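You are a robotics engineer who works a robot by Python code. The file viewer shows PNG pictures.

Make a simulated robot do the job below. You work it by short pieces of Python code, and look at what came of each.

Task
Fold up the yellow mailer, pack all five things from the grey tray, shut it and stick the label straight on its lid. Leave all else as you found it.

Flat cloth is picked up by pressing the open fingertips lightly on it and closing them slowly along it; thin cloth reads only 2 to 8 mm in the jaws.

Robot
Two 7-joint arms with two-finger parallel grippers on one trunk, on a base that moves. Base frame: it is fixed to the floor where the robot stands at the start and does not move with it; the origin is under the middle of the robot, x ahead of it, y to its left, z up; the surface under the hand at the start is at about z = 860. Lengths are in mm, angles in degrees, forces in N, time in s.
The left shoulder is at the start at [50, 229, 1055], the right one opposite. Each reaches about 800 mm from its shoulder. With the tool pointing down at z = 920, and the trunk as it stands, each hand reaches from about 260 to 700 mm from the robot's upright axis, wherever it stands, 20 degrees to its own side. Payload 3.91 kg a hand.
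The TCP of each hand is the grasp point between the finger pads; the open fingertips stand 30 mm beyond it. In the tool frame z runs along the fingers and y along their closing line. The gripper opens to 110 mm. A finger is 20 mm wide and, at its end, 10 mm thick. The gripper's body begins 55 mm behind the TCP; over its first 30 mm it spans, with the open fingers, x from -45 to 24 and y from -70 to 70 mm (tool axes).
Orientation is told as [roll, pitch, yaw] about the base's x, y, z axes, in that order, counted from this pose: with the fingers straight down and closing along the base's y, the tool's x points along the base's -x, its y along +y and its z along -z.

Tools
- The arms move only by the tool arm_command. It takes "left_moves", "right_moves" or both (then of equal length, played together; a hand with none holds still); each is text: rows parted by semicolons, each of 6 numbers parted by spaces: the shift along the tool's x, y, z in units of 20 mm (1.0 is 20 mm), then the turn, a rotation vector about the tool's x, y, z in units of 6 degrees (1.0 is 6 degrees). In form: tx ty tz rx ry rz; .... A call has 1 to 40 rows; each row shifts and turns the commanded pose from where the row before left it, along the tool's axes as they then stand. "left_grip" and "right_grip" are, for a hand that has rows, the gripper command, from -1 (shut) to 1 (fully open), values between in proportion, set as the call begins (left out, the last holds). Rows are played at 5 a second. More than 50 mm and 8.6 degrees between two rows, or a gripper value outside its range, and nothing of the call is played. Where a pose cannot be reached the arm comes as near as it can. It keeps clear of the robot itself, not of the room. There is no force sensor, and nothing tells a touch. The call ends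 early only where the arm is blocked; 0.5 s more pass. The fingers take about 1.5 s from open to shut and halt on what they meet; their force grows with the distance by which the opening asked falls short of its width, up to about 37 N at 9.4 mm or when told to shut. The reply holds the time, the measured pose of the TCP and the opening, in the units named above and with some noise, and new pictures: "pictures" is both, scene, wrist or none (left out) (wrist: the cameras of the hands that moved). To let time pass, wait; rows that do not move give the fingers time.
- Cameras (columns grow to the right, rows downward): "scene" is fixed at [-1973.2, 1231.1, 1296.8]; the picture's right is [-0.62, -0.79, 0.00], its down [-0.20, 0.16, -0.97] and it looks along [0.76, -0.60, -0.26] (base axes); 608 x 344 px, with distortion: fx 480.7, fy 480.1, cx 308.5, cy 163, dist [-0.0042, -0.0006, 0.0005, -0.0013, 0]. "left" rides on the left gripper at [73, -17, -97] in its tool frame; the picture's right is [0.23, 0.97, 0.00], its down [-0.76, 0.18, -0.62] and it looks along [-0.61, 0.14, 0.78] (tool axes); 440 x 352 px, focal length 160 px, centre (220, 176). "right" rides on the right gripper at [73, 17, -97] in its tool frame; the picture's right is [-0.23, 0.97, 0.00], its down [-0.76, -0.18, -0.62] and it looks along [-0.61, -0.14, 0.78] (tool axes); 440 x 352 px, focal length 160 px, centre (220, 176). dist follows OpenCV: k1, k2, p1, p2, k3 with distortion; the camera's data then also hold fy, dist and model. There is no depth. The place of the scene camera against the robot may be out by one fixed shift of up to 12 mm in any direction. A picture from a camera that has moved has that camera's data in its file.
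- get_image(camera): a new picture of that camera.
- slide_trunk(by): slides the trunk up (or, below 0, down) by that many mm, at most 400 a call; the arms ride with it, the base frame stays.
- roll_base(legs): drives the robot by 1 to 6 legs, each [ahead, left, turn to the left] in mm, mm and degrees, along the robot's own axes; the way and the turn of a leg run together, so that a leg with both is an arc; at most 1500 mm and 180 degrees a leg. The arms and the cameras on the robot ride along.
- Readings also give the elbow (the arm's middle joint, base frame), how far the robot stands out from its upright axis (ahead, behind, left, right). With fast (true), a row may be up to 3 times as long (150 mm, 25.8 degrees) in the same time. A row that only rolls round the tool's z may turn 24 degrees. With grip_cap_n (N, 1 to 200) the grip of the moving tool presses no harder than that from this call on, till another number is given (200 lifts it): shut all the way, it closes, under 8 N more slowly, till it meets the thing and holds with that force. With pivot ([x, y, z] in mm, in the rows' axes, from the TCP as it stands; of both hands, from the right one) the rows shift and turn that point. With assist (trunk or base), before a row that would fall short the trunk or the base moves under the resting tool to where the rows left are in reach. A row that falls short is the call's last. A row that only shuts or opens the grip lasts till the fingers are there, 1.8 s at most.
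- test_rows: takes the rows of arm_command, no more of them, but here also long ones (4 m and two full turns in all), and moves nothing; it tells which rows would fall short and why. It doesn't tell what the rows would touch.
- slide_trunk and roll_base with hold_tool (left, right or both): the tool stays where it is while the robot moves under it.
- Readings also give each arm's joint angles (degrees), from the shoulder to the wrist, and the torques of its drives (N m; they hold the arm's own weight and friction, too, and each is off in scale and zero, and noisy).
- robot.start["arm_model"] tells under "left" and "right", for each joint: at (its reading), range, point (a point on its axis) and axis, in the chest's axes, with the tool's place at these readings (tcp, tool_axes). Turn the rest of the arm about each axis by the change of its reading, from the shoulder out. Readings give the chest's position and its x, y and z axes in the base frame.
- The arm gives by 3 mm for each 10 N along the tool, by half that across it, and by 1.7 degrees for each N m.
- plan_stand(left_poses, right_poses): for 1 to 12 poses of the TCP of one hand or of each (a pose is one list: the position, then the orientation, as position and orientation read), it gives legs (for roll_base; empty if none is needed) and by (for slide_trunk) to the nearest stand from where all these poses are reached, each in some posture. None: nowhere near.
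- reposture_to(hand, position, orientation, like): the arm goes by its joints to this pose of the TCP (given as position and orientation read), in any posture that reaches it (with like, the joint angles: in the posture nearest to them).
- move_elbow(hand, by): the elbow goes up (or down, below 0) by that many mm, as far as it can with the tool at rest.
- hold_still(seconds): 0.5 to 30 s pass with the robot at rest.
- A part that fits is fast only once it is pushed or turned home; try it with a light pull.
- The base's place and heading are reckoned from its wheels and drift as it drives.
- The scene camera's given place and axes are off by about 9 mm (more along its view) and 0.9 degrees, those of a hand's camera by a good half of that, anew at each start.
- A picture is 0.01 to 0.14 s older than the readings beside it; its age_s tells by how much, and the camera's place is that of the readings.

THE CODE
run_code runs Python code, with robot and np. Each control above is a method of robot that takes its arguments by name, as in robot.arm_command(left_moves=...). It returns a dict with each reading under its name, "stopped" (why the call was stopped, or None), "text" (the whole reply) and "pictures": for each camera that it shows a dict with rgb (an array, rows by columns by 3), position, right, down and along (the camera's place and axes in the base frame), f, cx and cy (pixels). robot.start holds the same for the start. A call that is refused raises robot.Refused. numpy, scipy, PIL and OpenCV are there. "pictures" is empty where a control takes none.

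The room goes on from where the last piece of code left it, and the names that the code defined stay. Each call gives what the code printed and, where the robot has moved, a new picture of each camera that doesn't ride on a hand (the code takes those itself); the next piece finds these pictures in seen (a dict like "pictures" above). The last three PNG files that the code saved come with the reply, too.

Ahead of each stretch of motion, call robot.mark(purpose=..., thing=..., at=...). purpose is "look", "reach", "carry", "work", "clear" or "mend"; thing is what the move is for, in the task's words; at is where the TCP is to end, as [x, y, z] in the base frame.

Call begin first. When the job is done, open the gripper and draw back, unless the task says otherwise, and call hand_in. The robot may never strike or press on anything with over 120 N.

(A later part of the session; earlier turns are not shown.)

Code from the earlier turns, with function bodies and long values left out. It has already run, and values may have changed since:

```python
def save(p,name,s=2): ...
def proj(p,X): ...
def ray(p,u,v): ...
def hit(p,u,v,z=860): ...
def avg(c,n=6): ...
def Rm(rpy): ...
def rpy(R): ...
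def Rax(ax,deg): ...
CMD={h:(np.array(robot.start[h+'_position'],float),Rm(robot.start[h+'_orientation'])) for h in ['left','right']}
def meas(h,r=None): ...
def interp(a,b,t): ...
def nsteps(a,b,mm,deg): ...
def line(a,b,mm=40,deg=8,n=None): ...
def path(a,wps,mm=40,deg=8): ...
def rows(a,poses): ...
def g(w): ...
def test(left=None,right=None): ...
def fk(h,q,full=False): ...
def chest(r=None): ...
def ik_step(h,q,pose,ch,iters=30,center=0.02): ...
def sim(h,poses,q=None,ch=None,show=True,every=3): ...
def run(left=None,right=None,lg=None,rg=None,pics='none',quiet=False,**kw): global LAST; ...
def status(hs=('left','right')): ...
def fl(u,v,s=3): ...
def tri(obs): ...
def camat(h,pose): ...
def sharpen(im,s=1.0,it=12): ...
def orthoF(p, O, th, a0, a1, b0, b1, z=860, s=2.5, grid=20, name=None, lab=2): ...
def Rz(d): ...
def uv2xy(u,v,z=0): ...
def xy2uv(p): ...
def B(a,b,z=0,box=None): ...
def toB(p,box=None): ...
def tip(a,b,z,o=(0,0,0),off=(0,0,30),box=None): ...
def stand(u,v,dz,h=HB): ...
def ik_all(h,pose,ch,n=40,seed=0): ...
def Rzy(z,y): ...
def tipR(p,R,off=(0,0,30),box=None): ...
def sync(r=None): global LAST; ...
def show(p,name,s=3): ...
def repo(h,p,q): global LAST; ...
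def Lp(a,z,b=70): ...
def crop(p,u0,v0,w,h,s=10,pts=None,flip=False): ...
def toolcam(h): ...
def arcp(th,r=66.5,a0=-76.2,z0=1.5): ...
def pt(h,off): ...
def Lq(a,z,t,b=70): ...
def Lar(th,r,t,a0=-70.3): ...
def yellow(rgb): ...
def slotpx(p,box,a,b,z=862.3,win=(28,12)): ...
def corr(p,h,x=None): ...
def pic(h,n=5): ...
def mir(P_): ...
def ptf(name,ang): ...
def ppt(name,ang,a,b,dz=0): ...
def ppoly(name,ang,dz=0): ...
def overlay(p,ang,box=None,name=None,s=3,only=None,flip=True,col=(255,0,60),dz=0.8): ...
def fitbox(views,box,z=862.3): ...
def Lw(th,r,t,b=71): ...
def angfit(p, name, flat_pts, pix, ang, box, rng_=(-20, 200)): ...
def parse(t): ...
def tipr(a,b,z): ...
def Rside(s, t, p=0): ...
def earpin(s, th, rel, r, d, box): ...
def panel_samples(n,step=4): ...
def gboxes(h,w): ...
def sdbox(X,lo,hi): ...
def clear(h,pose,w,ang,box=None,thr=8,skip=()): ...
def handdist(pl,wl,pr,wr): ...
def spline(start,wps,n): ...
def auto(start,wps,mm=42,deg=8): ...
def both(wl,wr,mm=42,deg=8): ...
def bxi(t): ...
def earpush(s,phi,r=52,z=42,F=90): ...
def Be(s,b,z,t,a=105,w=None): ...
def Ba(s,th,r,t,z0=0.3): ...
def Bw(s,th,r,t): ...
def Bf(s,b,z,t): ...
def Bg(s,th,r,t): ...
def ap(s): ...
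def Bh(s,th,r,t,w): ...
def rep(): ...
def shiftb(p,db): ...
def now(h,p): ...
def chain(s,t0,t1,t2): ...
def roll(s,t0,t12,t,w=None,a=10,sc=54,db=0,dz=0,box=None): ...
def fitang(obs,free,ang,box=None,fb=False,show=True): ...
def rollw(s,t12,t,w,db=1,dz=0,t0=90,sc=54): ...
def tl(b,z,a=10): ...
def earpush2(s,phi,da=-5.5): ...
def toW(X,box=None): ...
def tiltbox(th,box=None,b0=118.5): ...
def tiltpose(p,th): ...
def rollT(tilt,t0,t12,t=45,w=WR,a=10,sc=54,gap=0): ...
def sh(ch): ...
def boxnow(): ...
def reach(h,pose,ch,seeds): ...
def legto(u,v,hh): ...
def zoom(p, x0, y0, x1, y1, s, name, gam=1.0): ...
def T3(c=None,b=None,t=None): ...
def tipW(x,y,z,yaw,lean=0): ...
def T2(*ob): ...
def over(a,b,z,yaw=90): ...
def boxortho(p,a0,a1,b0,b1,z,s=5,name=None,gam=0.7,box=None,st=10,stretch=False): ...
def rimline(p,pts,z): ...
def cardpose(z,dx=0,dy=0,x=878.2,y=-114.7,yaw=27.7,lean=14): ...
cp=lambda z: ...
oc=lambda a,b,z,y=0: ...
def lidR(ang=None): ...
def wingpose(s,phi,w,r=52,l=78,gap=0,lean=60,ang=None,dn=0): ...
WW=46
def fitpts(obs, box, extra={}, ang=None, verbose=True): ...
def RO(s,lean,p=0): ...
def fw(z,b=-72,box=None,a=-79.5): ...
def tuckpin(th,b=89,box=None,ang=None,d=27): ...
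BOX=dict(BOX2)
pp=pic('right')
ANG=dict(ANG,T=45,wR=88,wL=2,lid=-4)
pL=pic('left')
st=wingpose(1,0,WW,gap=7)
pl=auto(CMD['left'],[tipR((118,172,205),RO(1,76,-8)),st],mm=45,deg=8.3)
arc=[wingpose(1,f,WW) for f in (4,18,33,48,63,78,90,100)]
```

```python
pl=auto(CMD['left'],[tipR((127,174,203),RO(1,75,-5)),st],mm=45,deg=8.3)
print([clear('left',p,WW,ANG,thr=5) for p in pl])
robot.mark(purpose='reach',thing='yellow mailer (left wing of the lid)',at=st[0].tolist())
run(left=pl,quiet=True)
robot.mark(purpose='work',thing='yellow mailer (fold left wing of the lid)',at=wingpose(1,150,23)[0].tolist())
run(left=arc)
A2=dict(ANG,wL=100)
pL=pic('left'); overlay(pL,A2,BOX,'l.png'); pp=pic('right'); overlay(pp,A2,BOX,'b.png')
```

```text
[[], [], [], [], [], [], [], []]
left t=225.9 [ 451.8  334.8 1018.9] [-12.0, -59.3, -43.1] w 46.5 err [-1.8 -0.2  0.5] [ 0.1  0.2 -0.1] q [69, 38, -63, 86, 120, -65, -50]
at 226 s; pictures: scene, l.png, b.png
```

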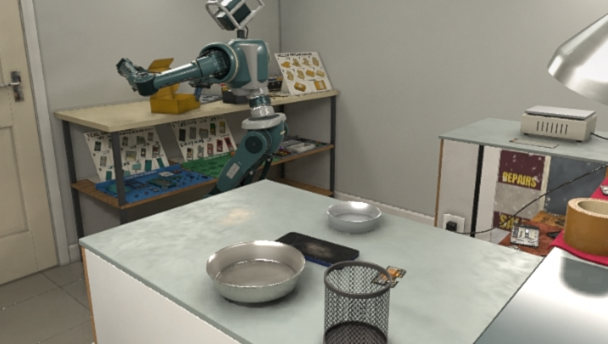

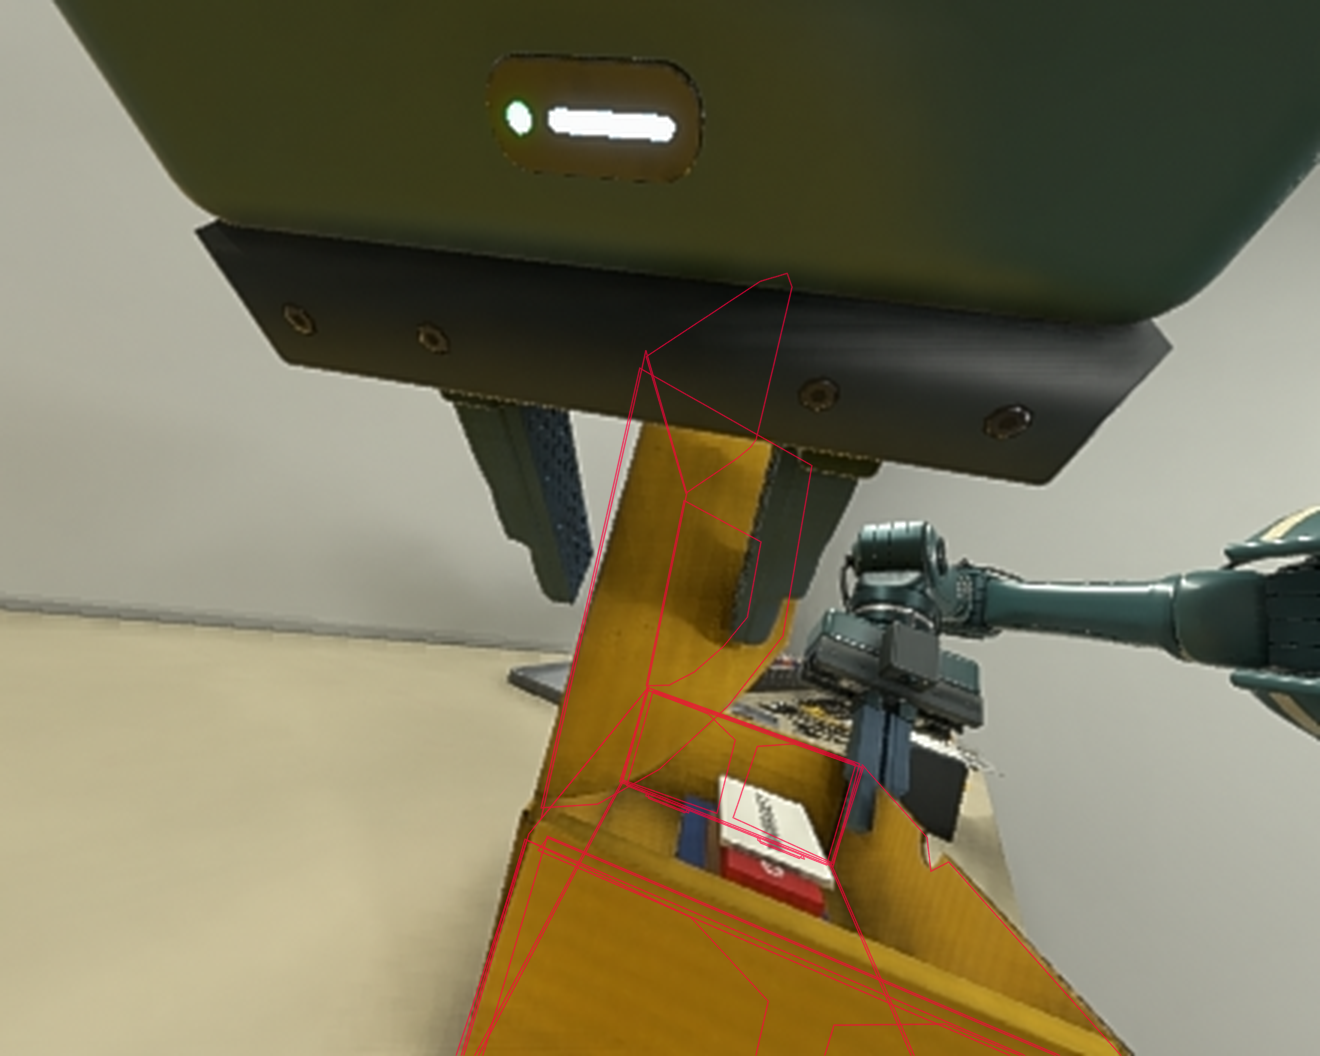

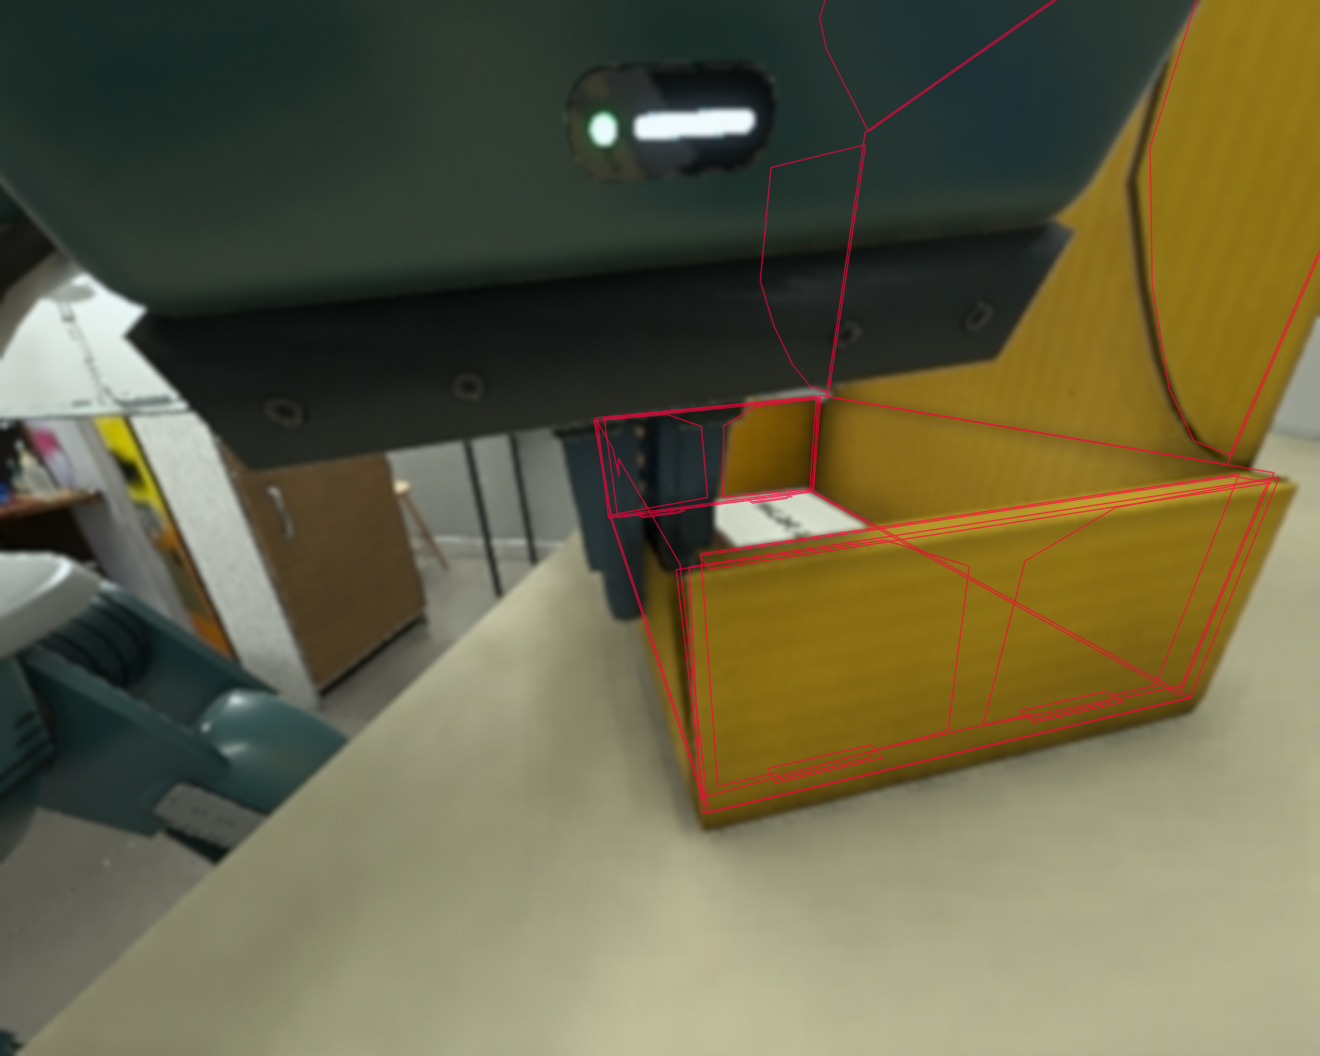

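```python
run(left=[wingpose(1,114,38),wingpose(1,126,34),wingpose(1,133,33)],lg=34,quiet=True)
run(left=[wingpose(1,143,25),wingpose(1,152,22)],lg=22)
LAST=robot.hold_still(seconds=2.5)
A2=dict(ANG,wL=152)
pL=pic('left'); overlay(pL,A2,BOX,'l.png'); status()
```

```text
left t=227.6 [ 478.2  317.2 1018.6] [-11.3, -59.2, -43.5] w 22.2 err [-0.5  1.6  1.1] [ 0.4 -0.   0.1] q [72, 33, -65, 82, 120, -63, -49]
left t=230.1 [ 478.4  317.  1018.4] [-11.3, -59.2, -43.5] w 22.2 err [-0.3  1.4  0.9] [ 0.4 -0.   0.1] q [72, 33, -65, 82, 120, -63, -49]
right t=230.1 [463.7  68.8 930.7] [-3.5, -29.9, 128.0] w 2.7 err [ 0.7 -2.1  0.8] [-0.  -0.1 -0.3] q [79, 67, -86, 126, 97, -60, -36]
at 230 s; pictures: scene, l.png
```

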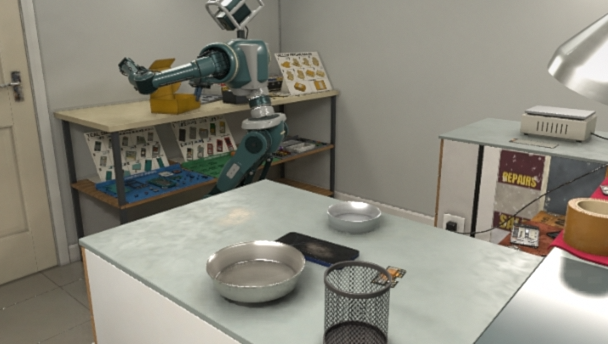

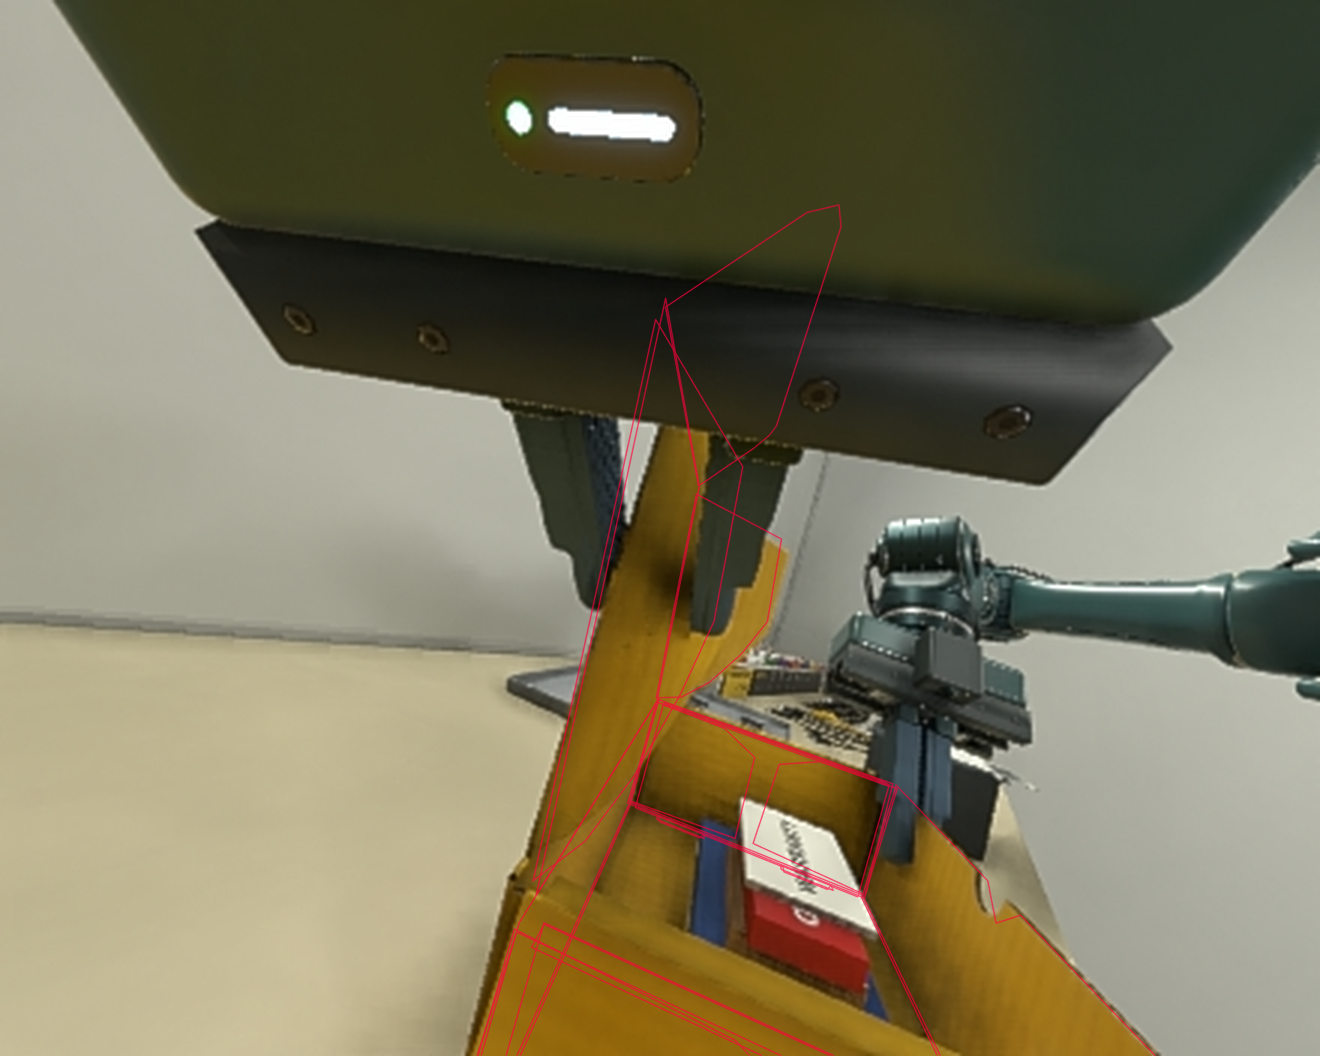

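```python
robot.mark(purpose='clear',thing='yellow mailer (left wing of the lid)',at=wingpose(1,80,46,gap=8)[0].tolist())
run(left=[wingpose(1,f,w) for f,w in ((138,30),(118,40),(98,46))]+[tipR((70,128,137),RO(1,59,5))],lg=46)
ANG=dict(ANG,wL=90,wR=90)
pL_p=pic('left'); overlay(pL_p,ANG,BOX,'l.png'); pp=pic('right'); overlay(pp,ANG,BOX,'b.png')
```

```text
left t=231.5 [ 439.7  355.  1011.3] [-9.7, -58.6, -44.9] w 46.2 err [-1.9  0.1 -1.1] [0.  0.  0.2] q [69, 40, -62, 85, 121, -67, -53]
at 231 s; pictures: scene, l.png, b.png
```

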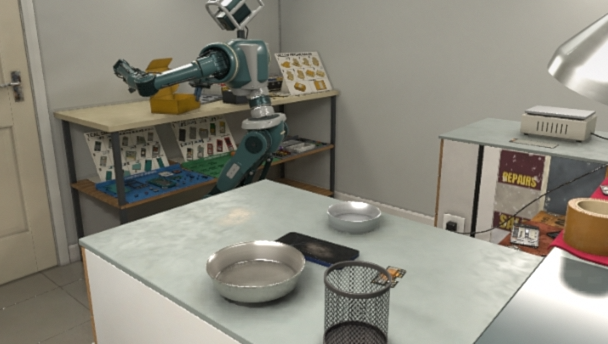

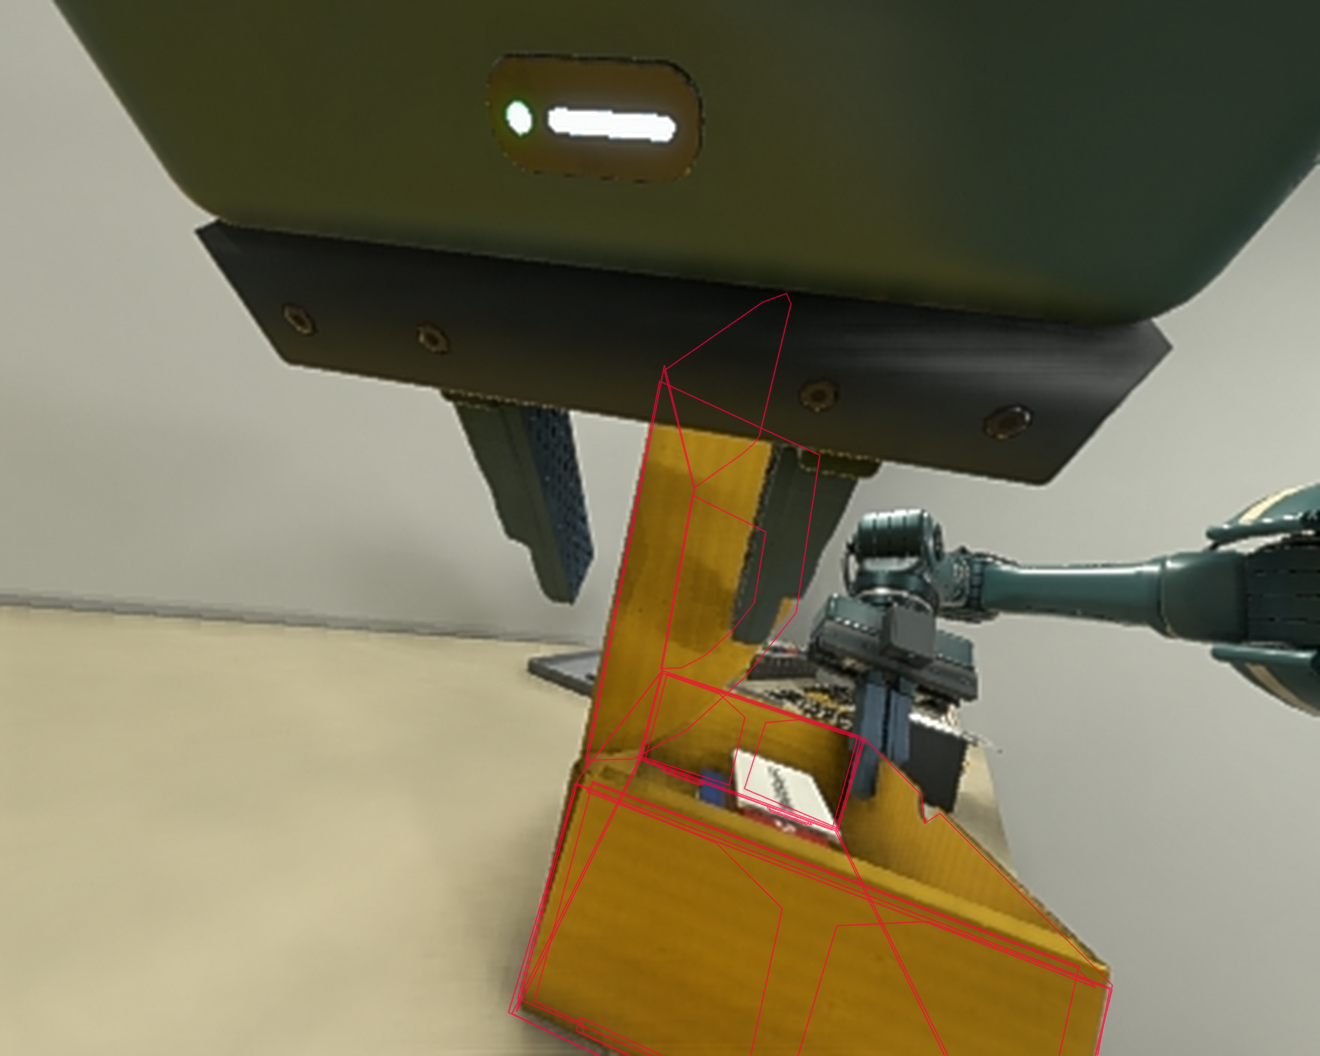

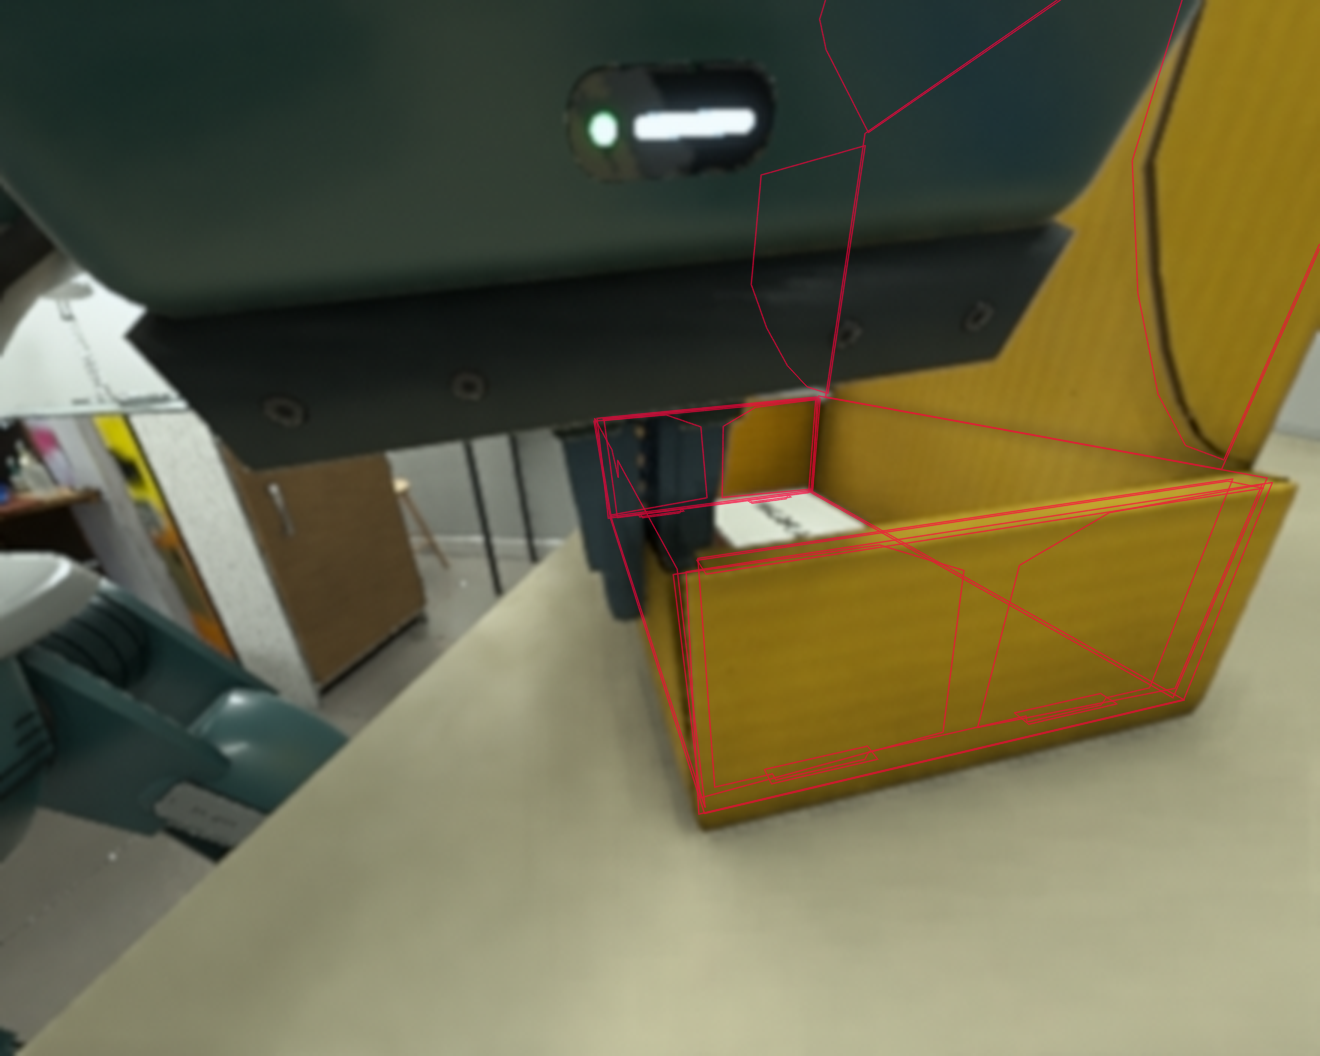

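```python
def bs(a,b=75,z=37): return tipR((a,b,z),RO(1,52,2))
pl=auto(CMD['left'],[tipR((112,140,118),RO(1,56,4)),bs(128,112,66),bs(126)],mm=42,deg=8)+[bs(120.5)]
for p in pl: print(toB(p[0]+p[1]@[0,0,30]).round(0),clear('left',p,46,ANG,thr=5))
WC=51; BB=65
H0=ppt('lid',dict(K=88),146.5,0,1.35)          # lid hinge on the inner face
def side(al,th):
    r=np.radians; L=np.array([-np.cos(r(al)),0,np.sin(r(al))]); T=np.array([-np.cos(r(al-th)),0,np.sin(r(al-th))])
    Nl=np.array([np.sin(r(al)),0,np.cos(r(al))]); Nt=np.array([np.sin(r(al-th)),0,np.cos(r(al-th))])
    return L,T,Nl,Nt,H0+147.5*L
def closeA(al,th,ga,d=38,gap=0,w=WC,b=BB,da=0):
    L,T,Nl,Nt,C=side(al,th); front=(al-th)>-ga
    p=C+(d+10*front)*T+(2.7+gap)*Nt+[da,b,0]; off=(0,w/2+10*front,30)
    return tipR(p,Rax([0,1,0],-ga)@Rm([0,0,90]),off)
def closeB(al,ga,l,w=WC,b=BB,dz=0,da=0):
    L,T,Nl,Nt,C=side(al,90); return tipR(H0+l*L+2.7*Nl+[da,b,dz],Rax([0,1,0],-ga)@Rm([0,0,90]),(0,-w/2,30))
def angs(al,th): return dict(ANG,lid=180-88-al,T=th)
SEQ=[(96,45,0),(88,48,2),(79,52,5),(70,56,8),(61,61,11),(53,67,14),(46,75,18),(41,85,22),(37,95,25),(33,103,28),(29,106,30),(25,106,30),(21,106,30)]
print(H0)
for al,th,ga in SEQ:
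    p=closeA(al,th,ga); L,T,Nl,Nt,C=side(al,th); Bp=toB(p[0]+p[1]@[0,-WC/2,30])-H0; Ap=toB(p[0]+p[1]@[0,WC/2+10,30]); tp=C+62*T+2.7*Nt
    print((al,th,ga),'B l,n',round(Bp@L,1),round(Bp@Nl-2.7,1),'A low',Ap[[0,2]].round(0),'tuck tip',tp[[0,2]].round(1),handdist(bs(120.5),46,p,WC))
view=tip(55,-33,283,(0,0,90))
prr=auto(CMD['right'],[fw(92),tipR((-62,-85,190),RO(-1,16,0)),view],mm=46,deg=8)
prr2=auto(view,[tip(88,25,282,(0,0,90)),closeA(96,45,0,gap=6)],mm=46)
print([clear('right',p,WC,ANG,thr=6) for p in prr+prr2])
_=test(left=pl,right=prr+prr2+[closeA(*s) for s in SEQ])
```

```text
[ 97. 140. 128.] []
[118. 134. 107.] []
[127. 116.  72.] []
[129.  91.  47.] []
[126.  75.  37.] []
[121.  75.  37.] [('lid', 'f-1', 4.8), ('wL', 'f-1', 4.8)]
[77.304257    0.         71.80428946]
(96, 45, 0) B l,n 189.7 25.9 A low [ 65. 257.] tuck tip [ 55.8 268.4] 122.2
(88, 48, 2) B l,n 181.6 24.4 A low [ 37. 252.] tuck tip [ 26.4 261.1] 118.5
(79, 52, 5) B l,n 172.8 21.8 A low [  8. 241.] tuck tip [ -4.9 247.1] 113.6
(70, 56, 8) B l,n 163.9 18.7 A low [-19. 225.] tuck tip [-32.6 228. ] 103.9
(61, 61, 11) B l,n 154.3 14.6 A low [-42. 204.] tuck tip [-56.2 203.5] 94.8
(53, 67, 14) B l,n 144.9 10.3 A low [-59. 181.] tuck tip [-72.3 177.2] 89.7
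(46, 75, 18) B l,n 137.6 7.1 A low [-69. 159.] tuck tip [-80.7 150.2] 86.4
(41, 85, 22) B l,n 130.3 5.1 A low [-72. 140.] tuck tip [-80.5 127.4] 82.2
(37, 95, 25) B l,n 122.9 4.2 A low [-72. 126.] tuck tip [-75.6 109.4] 78.1
(33, 103, 28) B l,n 116.9 4.3 A low [-71. 113.] tuck tip [-70.1  94.8] 75.5
(29, 106, 30) B l,n 113.4 3.7 A low [-72. 102.] tuck tip [-68.3  83.5] 75.5
(25, 106, 30) B l,n 110.4 1.8 A low [-74.  92.] tuck tip [-68.7  73.3] 76.6
(21, 106, 30) B l,n 107.5 -0.3 A low [-75.  82.] tuck tip [-68.5  63.1] 78.4
[[('eFR', 'f-0', 3.5), ('eFR', 'f-1', 4.3), ('oR', 'f-0', 4.5), ('oR', 'f-1', 4.5), ('sR', 'f-0', -1.3), ('sR', 'f-1', 2.5), ('iR', 'f-0', -1.3), ('iR', 'f-1', 3.4)], [], [], [], [], [], [], [], [], [], [], [], []]
every row is in reach
at 231 s; pictures: scene
```

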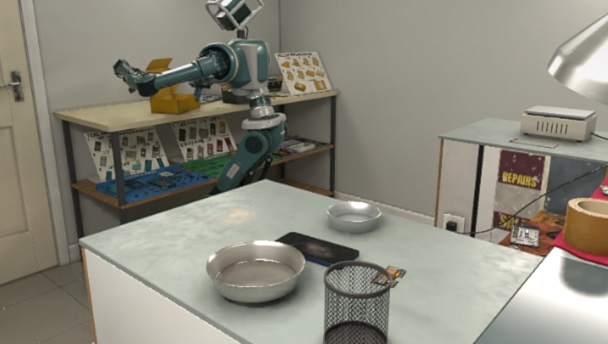

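```python
prr=auto(CMD['right'],[tipR((-79.5,-76,90),RO(-1,27,-2)),tipR((-62,-72,195),RO(-1,14,0)),view],mm=46,deg=8)
c=[clear('right',p,WC,ANG,thr=5) for p in prr]; print(c)
if not any(c):
    robot.mark(purpose='clear',thing='yellow mailer (front wall)',at=CMD['right'][0].tolist())
    run(right=[CMD['right']],rg=WC,quiet=True)
    robot.mark(purpose='reach',thing='yellow mailer (lid and tuck flap; left hand behind the box)',at=closeA(96,45,0)[0].tolist())
    run(left=pl,right=prr)
    pL=pic('left'); overlay(pL,ANG,BOX,'l.png'); pR_q=pic('right',8); overlay(pR_q,ANG,BOX,'b.png'); _=zoom(pR_q,300,400,1000,1056,1.8,'a.png',0.8)
```

```text
[[], [], [], [], [], [], [], [], []]
left t=234.7 [516.1 341.2 915.7] [-3.6, -51.8, -50.8] w 46.2 err [1.7 0.8 0.2] [-0.   0.3 -0.2] q [68, 24, -69, 65, 113, -64, -62]
right t=234.7 [ 539.4  194.3 1174.1] [0.1, -0.1, 126.9] w 51.1 err [-0.4 -1.   1.1] [0.  0.1 0.3] q [118, 20, -92, 70, 113, -106, -39]
at 235 s; pictures: scene, l.png, b.png, a.png
```

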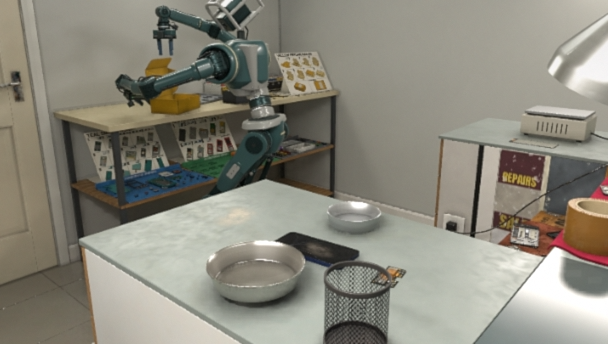

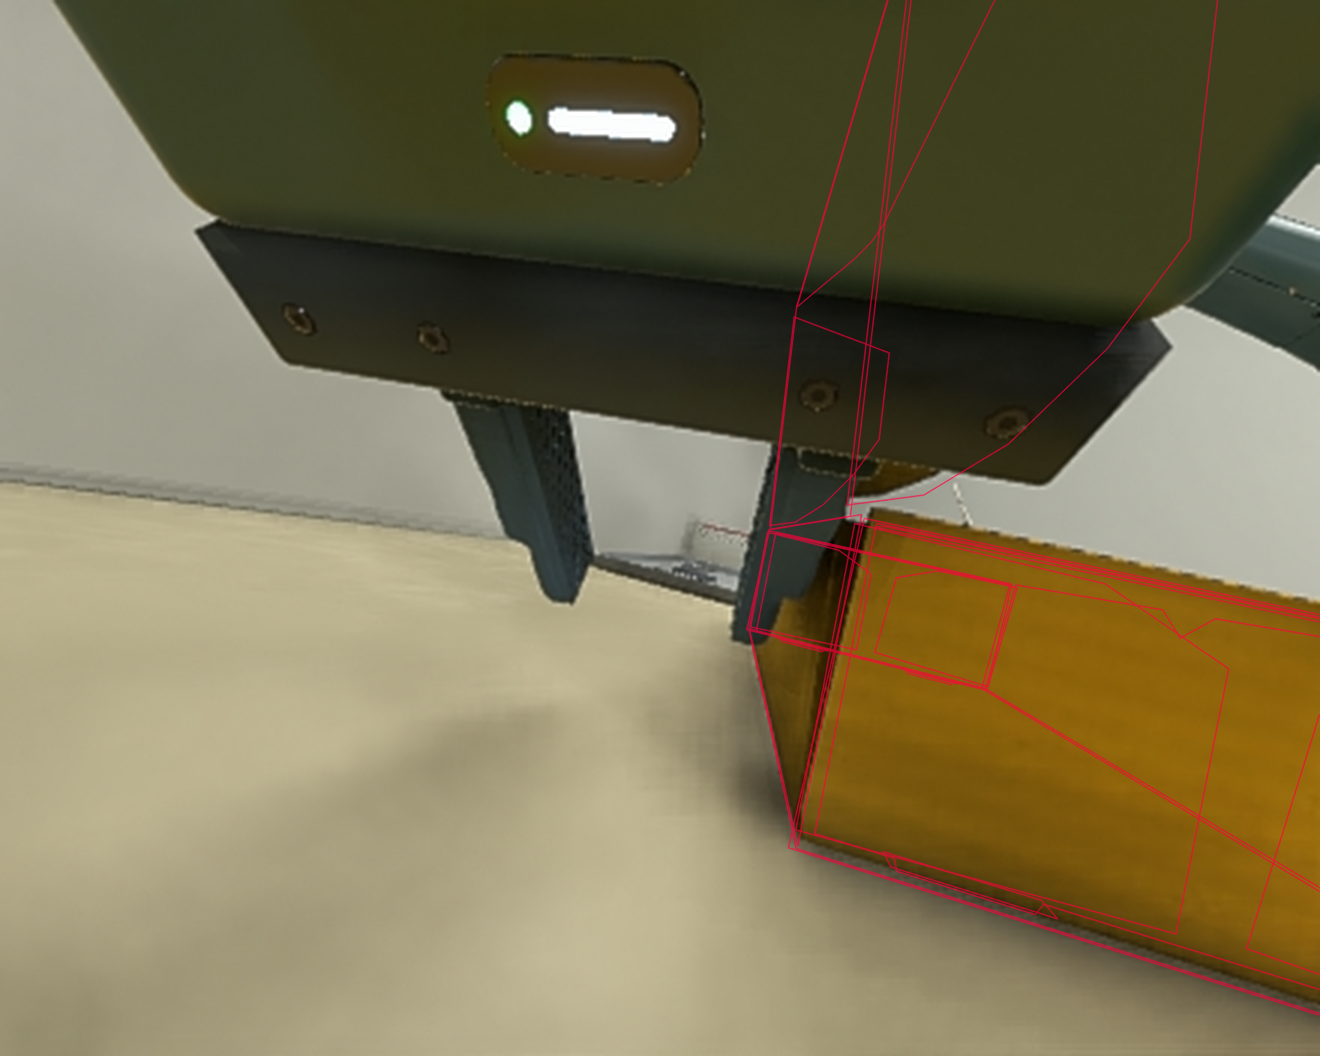

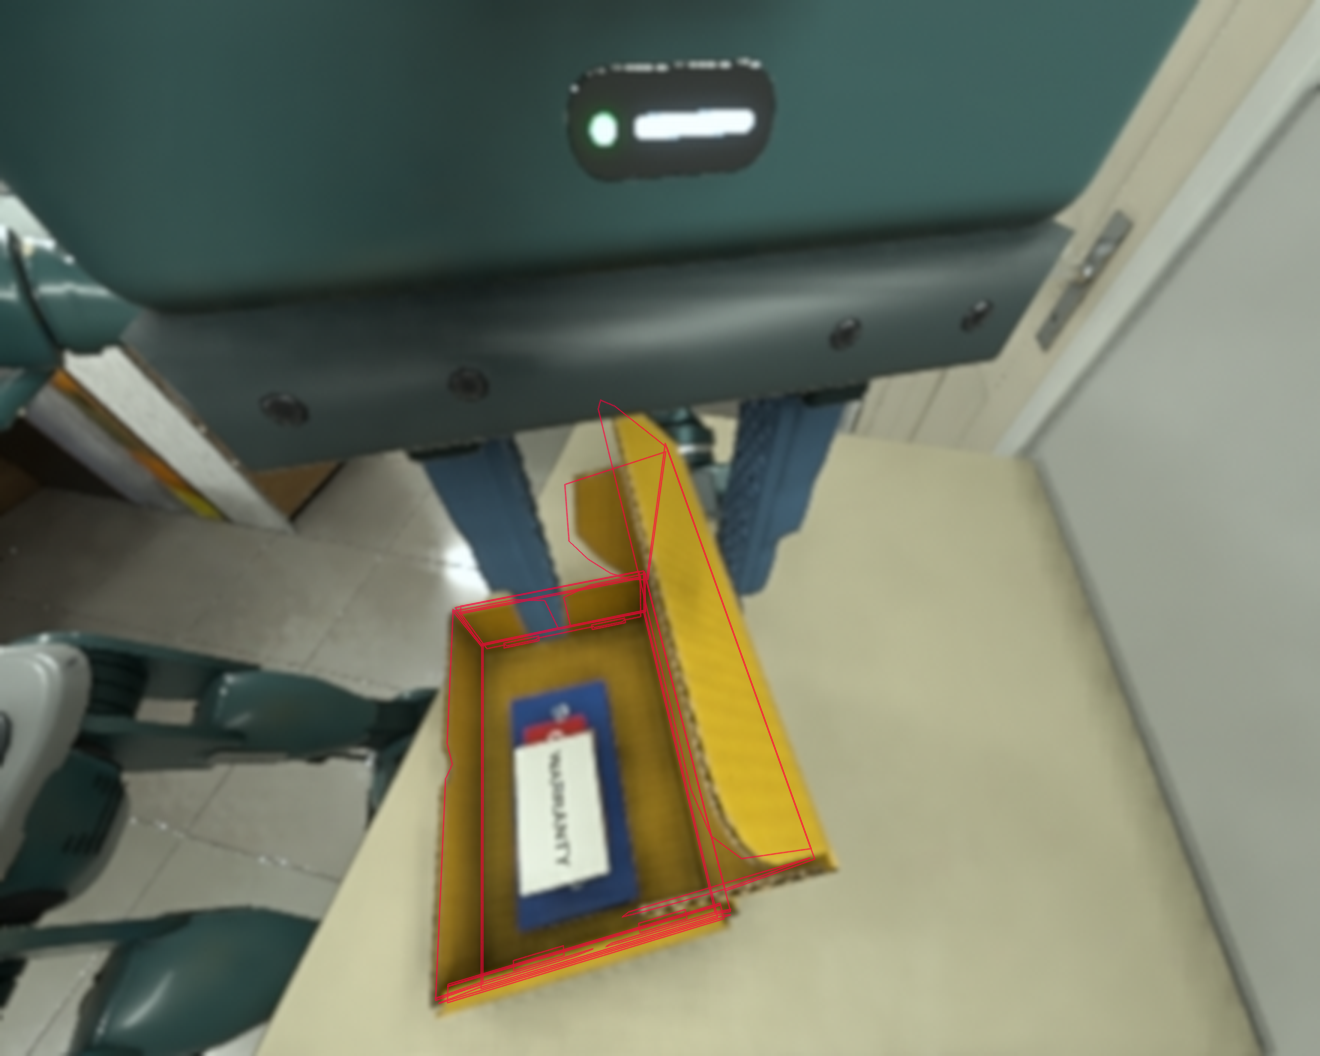

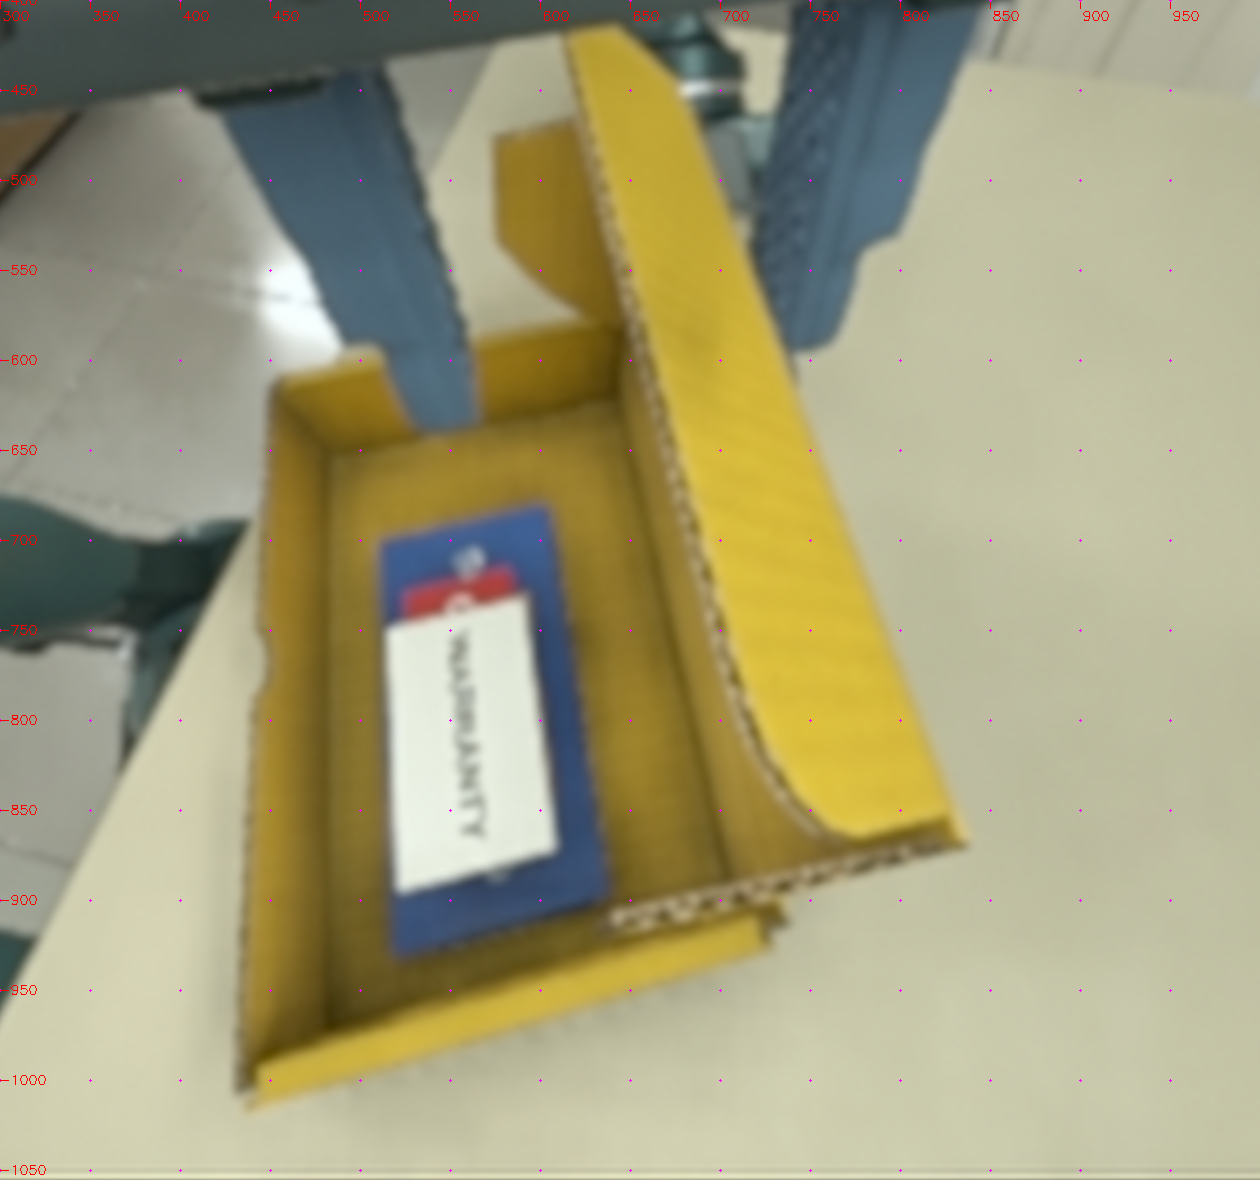

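```python
p=pR_q
obs=[(p,(482,652),'base',(-74.8,109,1.4)),(p,(643,622),'base',(74.8,109,1.4)),(p,(431,1007),'F',(-146,-115.3,-1)),(p,(737,912),'K',(146.5,-115.3,-1)),
     (p,(443,991),'base',(-73.5,-110,71.5)),(p,(451,765),'F',(-136,0,0)),(p,(451,612),'F',(-146,115,0)),
     (p,(837,869),'lid',(294,-107.3,-1.4)),(p,(683,447),'lid',(294,106,-1.4)),
     (p,(640,912),'wR',(268,-168,0)),(p,(575,476),'wL',(268,168,1)),(p,(577,533),'wL',(212,168,1))]
bx,an=fitpts(obs,BOX,dict(lid=-5,wR=90,wL=88,F=87),ang=ANG)
def atz(p,q,z): return toB(hit(p,*fl(*q),860+z),bx).round(1)
print('right wing crease/tip',atz(p,(825,870),212),atz(p,(640,912),192))
print('right spine inner',atz(p,(443,991),73),atz(p,(718,911),73),'outer',atz(p,(440,1015),73),atz(p,(728,925),73))
print('left spine inner',atz(p,(462,617),73),atz(p,(620,587),73))
print(T2((p,(575,476)),(pL_p,(800,600)))if False else '')
X,res=tri([(p,*fl(577,533)),(pL_p,*fl(795,607))]); print(toB(X,bx).round(1),res)
_=zoom(p,540,420,700,640,6,'a.png',0.8); _=zoom(pL_p,560,520,860,820,4,'l.png',0.8)
```

```text
fit [477.2 187.1  36.2  -6.3  92.1  83.4  87.1] rel [-0.2 -2.2  0. ] -0.4 res [-0.6 -0.4 -0.9  0.5  0.4  0.2  1.2 -1.8 -0.3  0.9  0.  -0.7 -0.7  0.2
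 -0.7  0.   0.9  0.5 -0.2  0.   0.6  0.1  1.3 -0.1]
right wing crease/tip [  98.1 -106.5  212. ] [  34.3 -103.5  192. ]
right spine inner [ -73.9 -110.8   73. ] [  72.1 -110.8   73. ] outer [ -74.9 -119.5   73. ] [  75.7 -117.6   73. ]
left spine inner [-71.9 107.1  73. ] [ 54.5 106.7  73. ]

[ 27.2 113.2 144.6] [[1.2, 0.0], [2.5, 0.3]]
at 235 s; pictures: a.png, l.png
```

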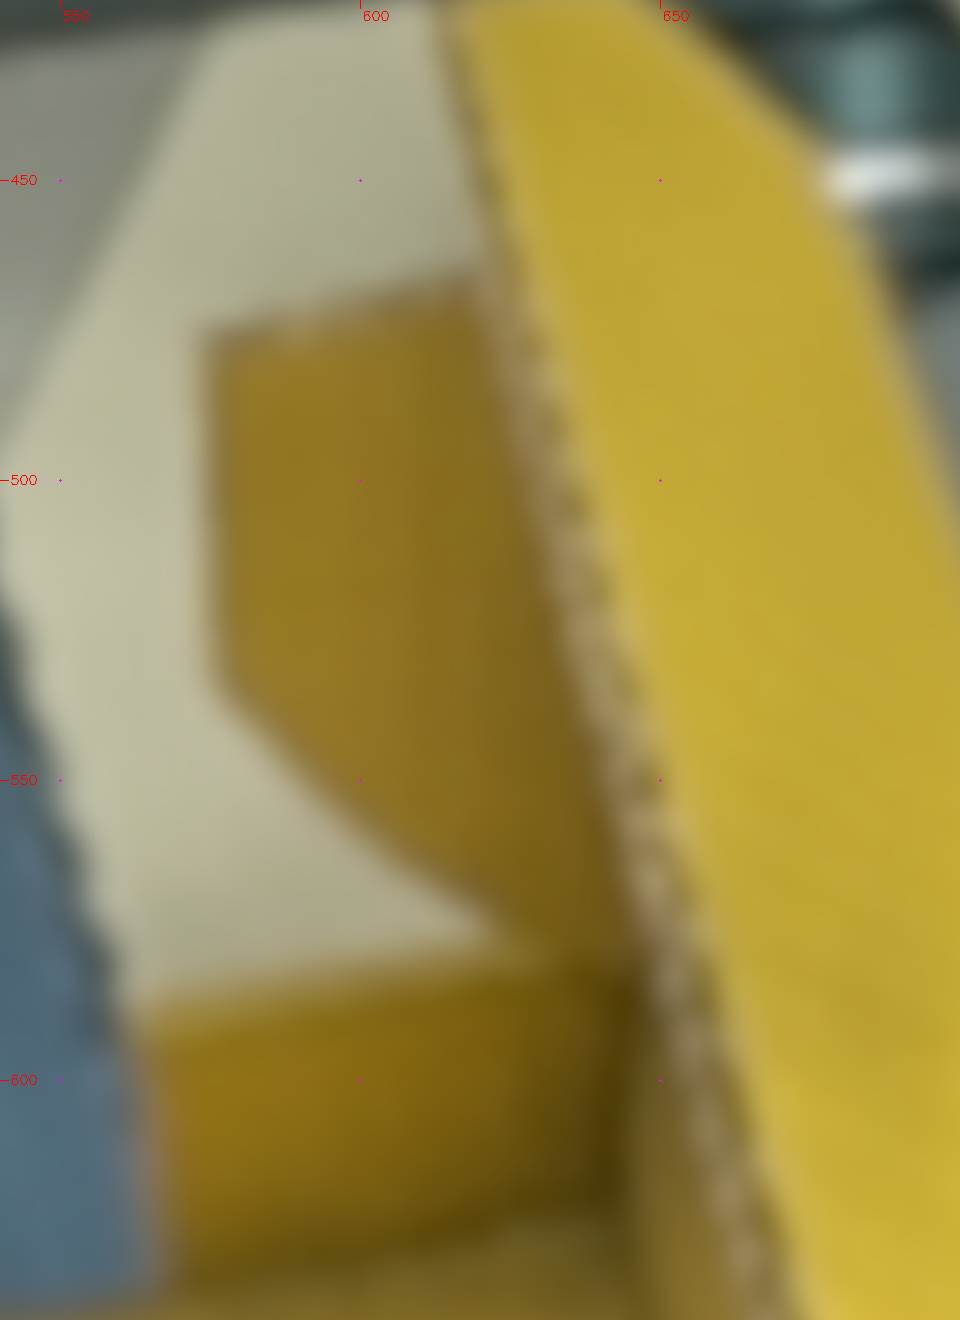

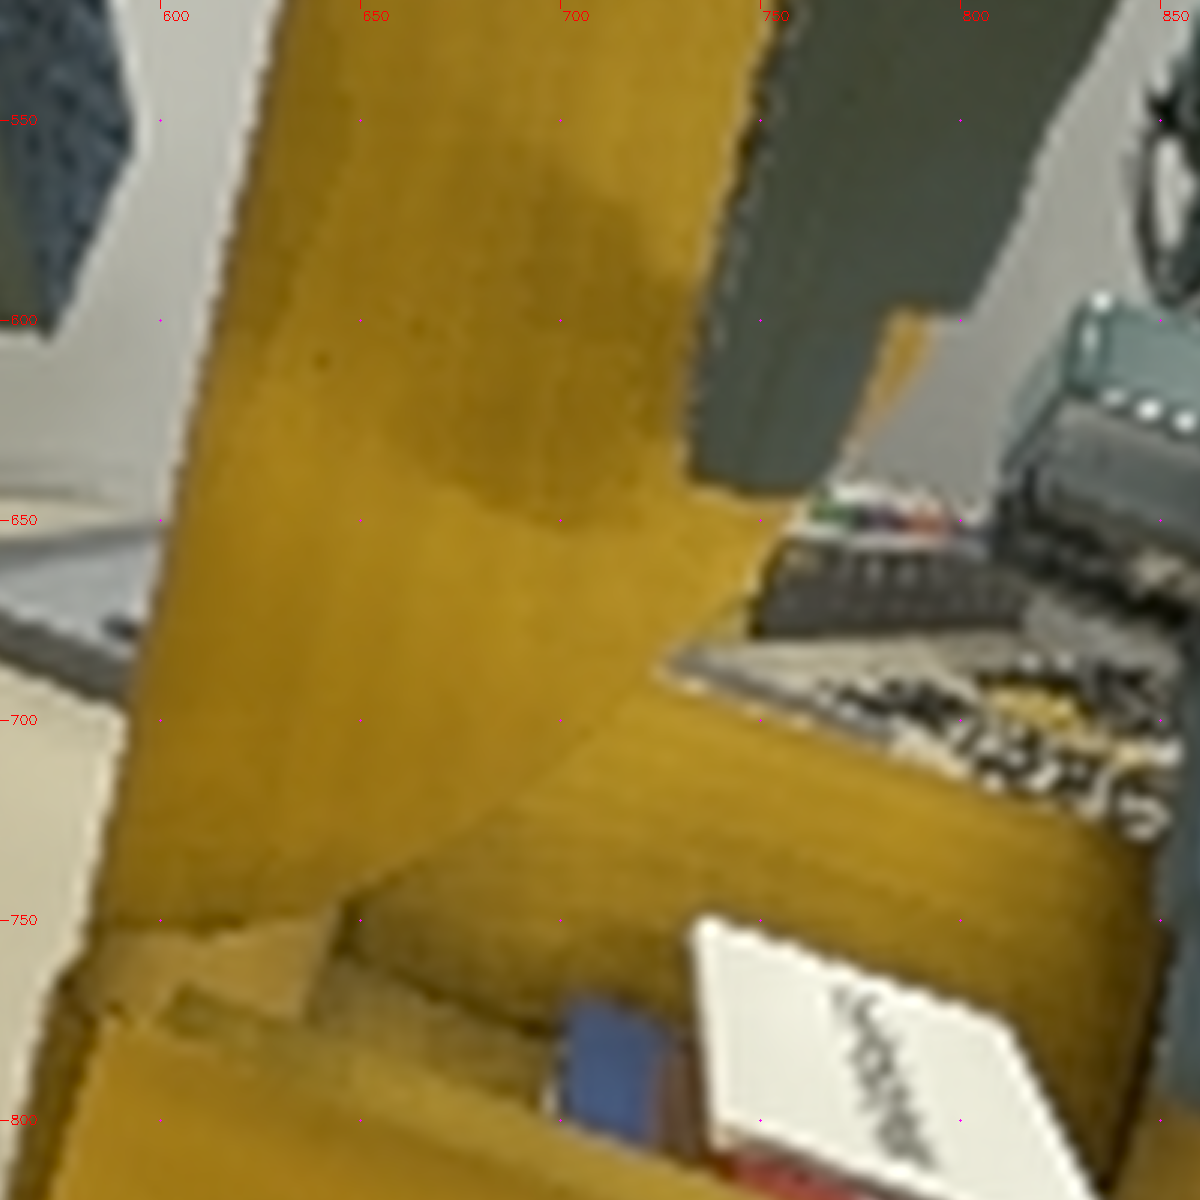

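```python
BOX=dict(bx); ANG=dict(ANG,lid=-6,wR=92,wL=85)
H0=ppt('lid',dict(K=88),146.5,0,1.35)
prr2=auto(CMD['right'],[tip(90,22,283,(0,0,90)),closeA(98,45,0,gap=5)],mm=46)
print([clear('right',p,WC,ANG,thr=4) for p in prr2])
run(left=[bs(119),bs(117.8)],right=prr2,quiet=True)
robot.mark(purpose='work',thing='yellow mailer (swing the lid down)',at=closeA(21,106,30)[0].tolist())
run(right=[closeA(*s) for s in [(95,46,0),(88,48,2),(80,52,5),(73,55,7),(66,58,9),(60,62,11)]])
A=angs(60,62); pL=pic('left'); overlay(pL,A,BOX,'l.png'); pp=pic('right'); overlay(pp,A,BOX,'b.png'); show(pp,'a.png')
```

```text
[[], [], []]
right t=237.3 [ 426.   230.  1098.6] [-11.2, 0.0, 126.3] w 51.0 err [-0.4 -0.5  1.8] [ 0.1 -0.2  0.1] q [117, 17, -94, 96, 105, -89, -11]
at 237 s; pictures: scene, l.png, b.png, a.png
```

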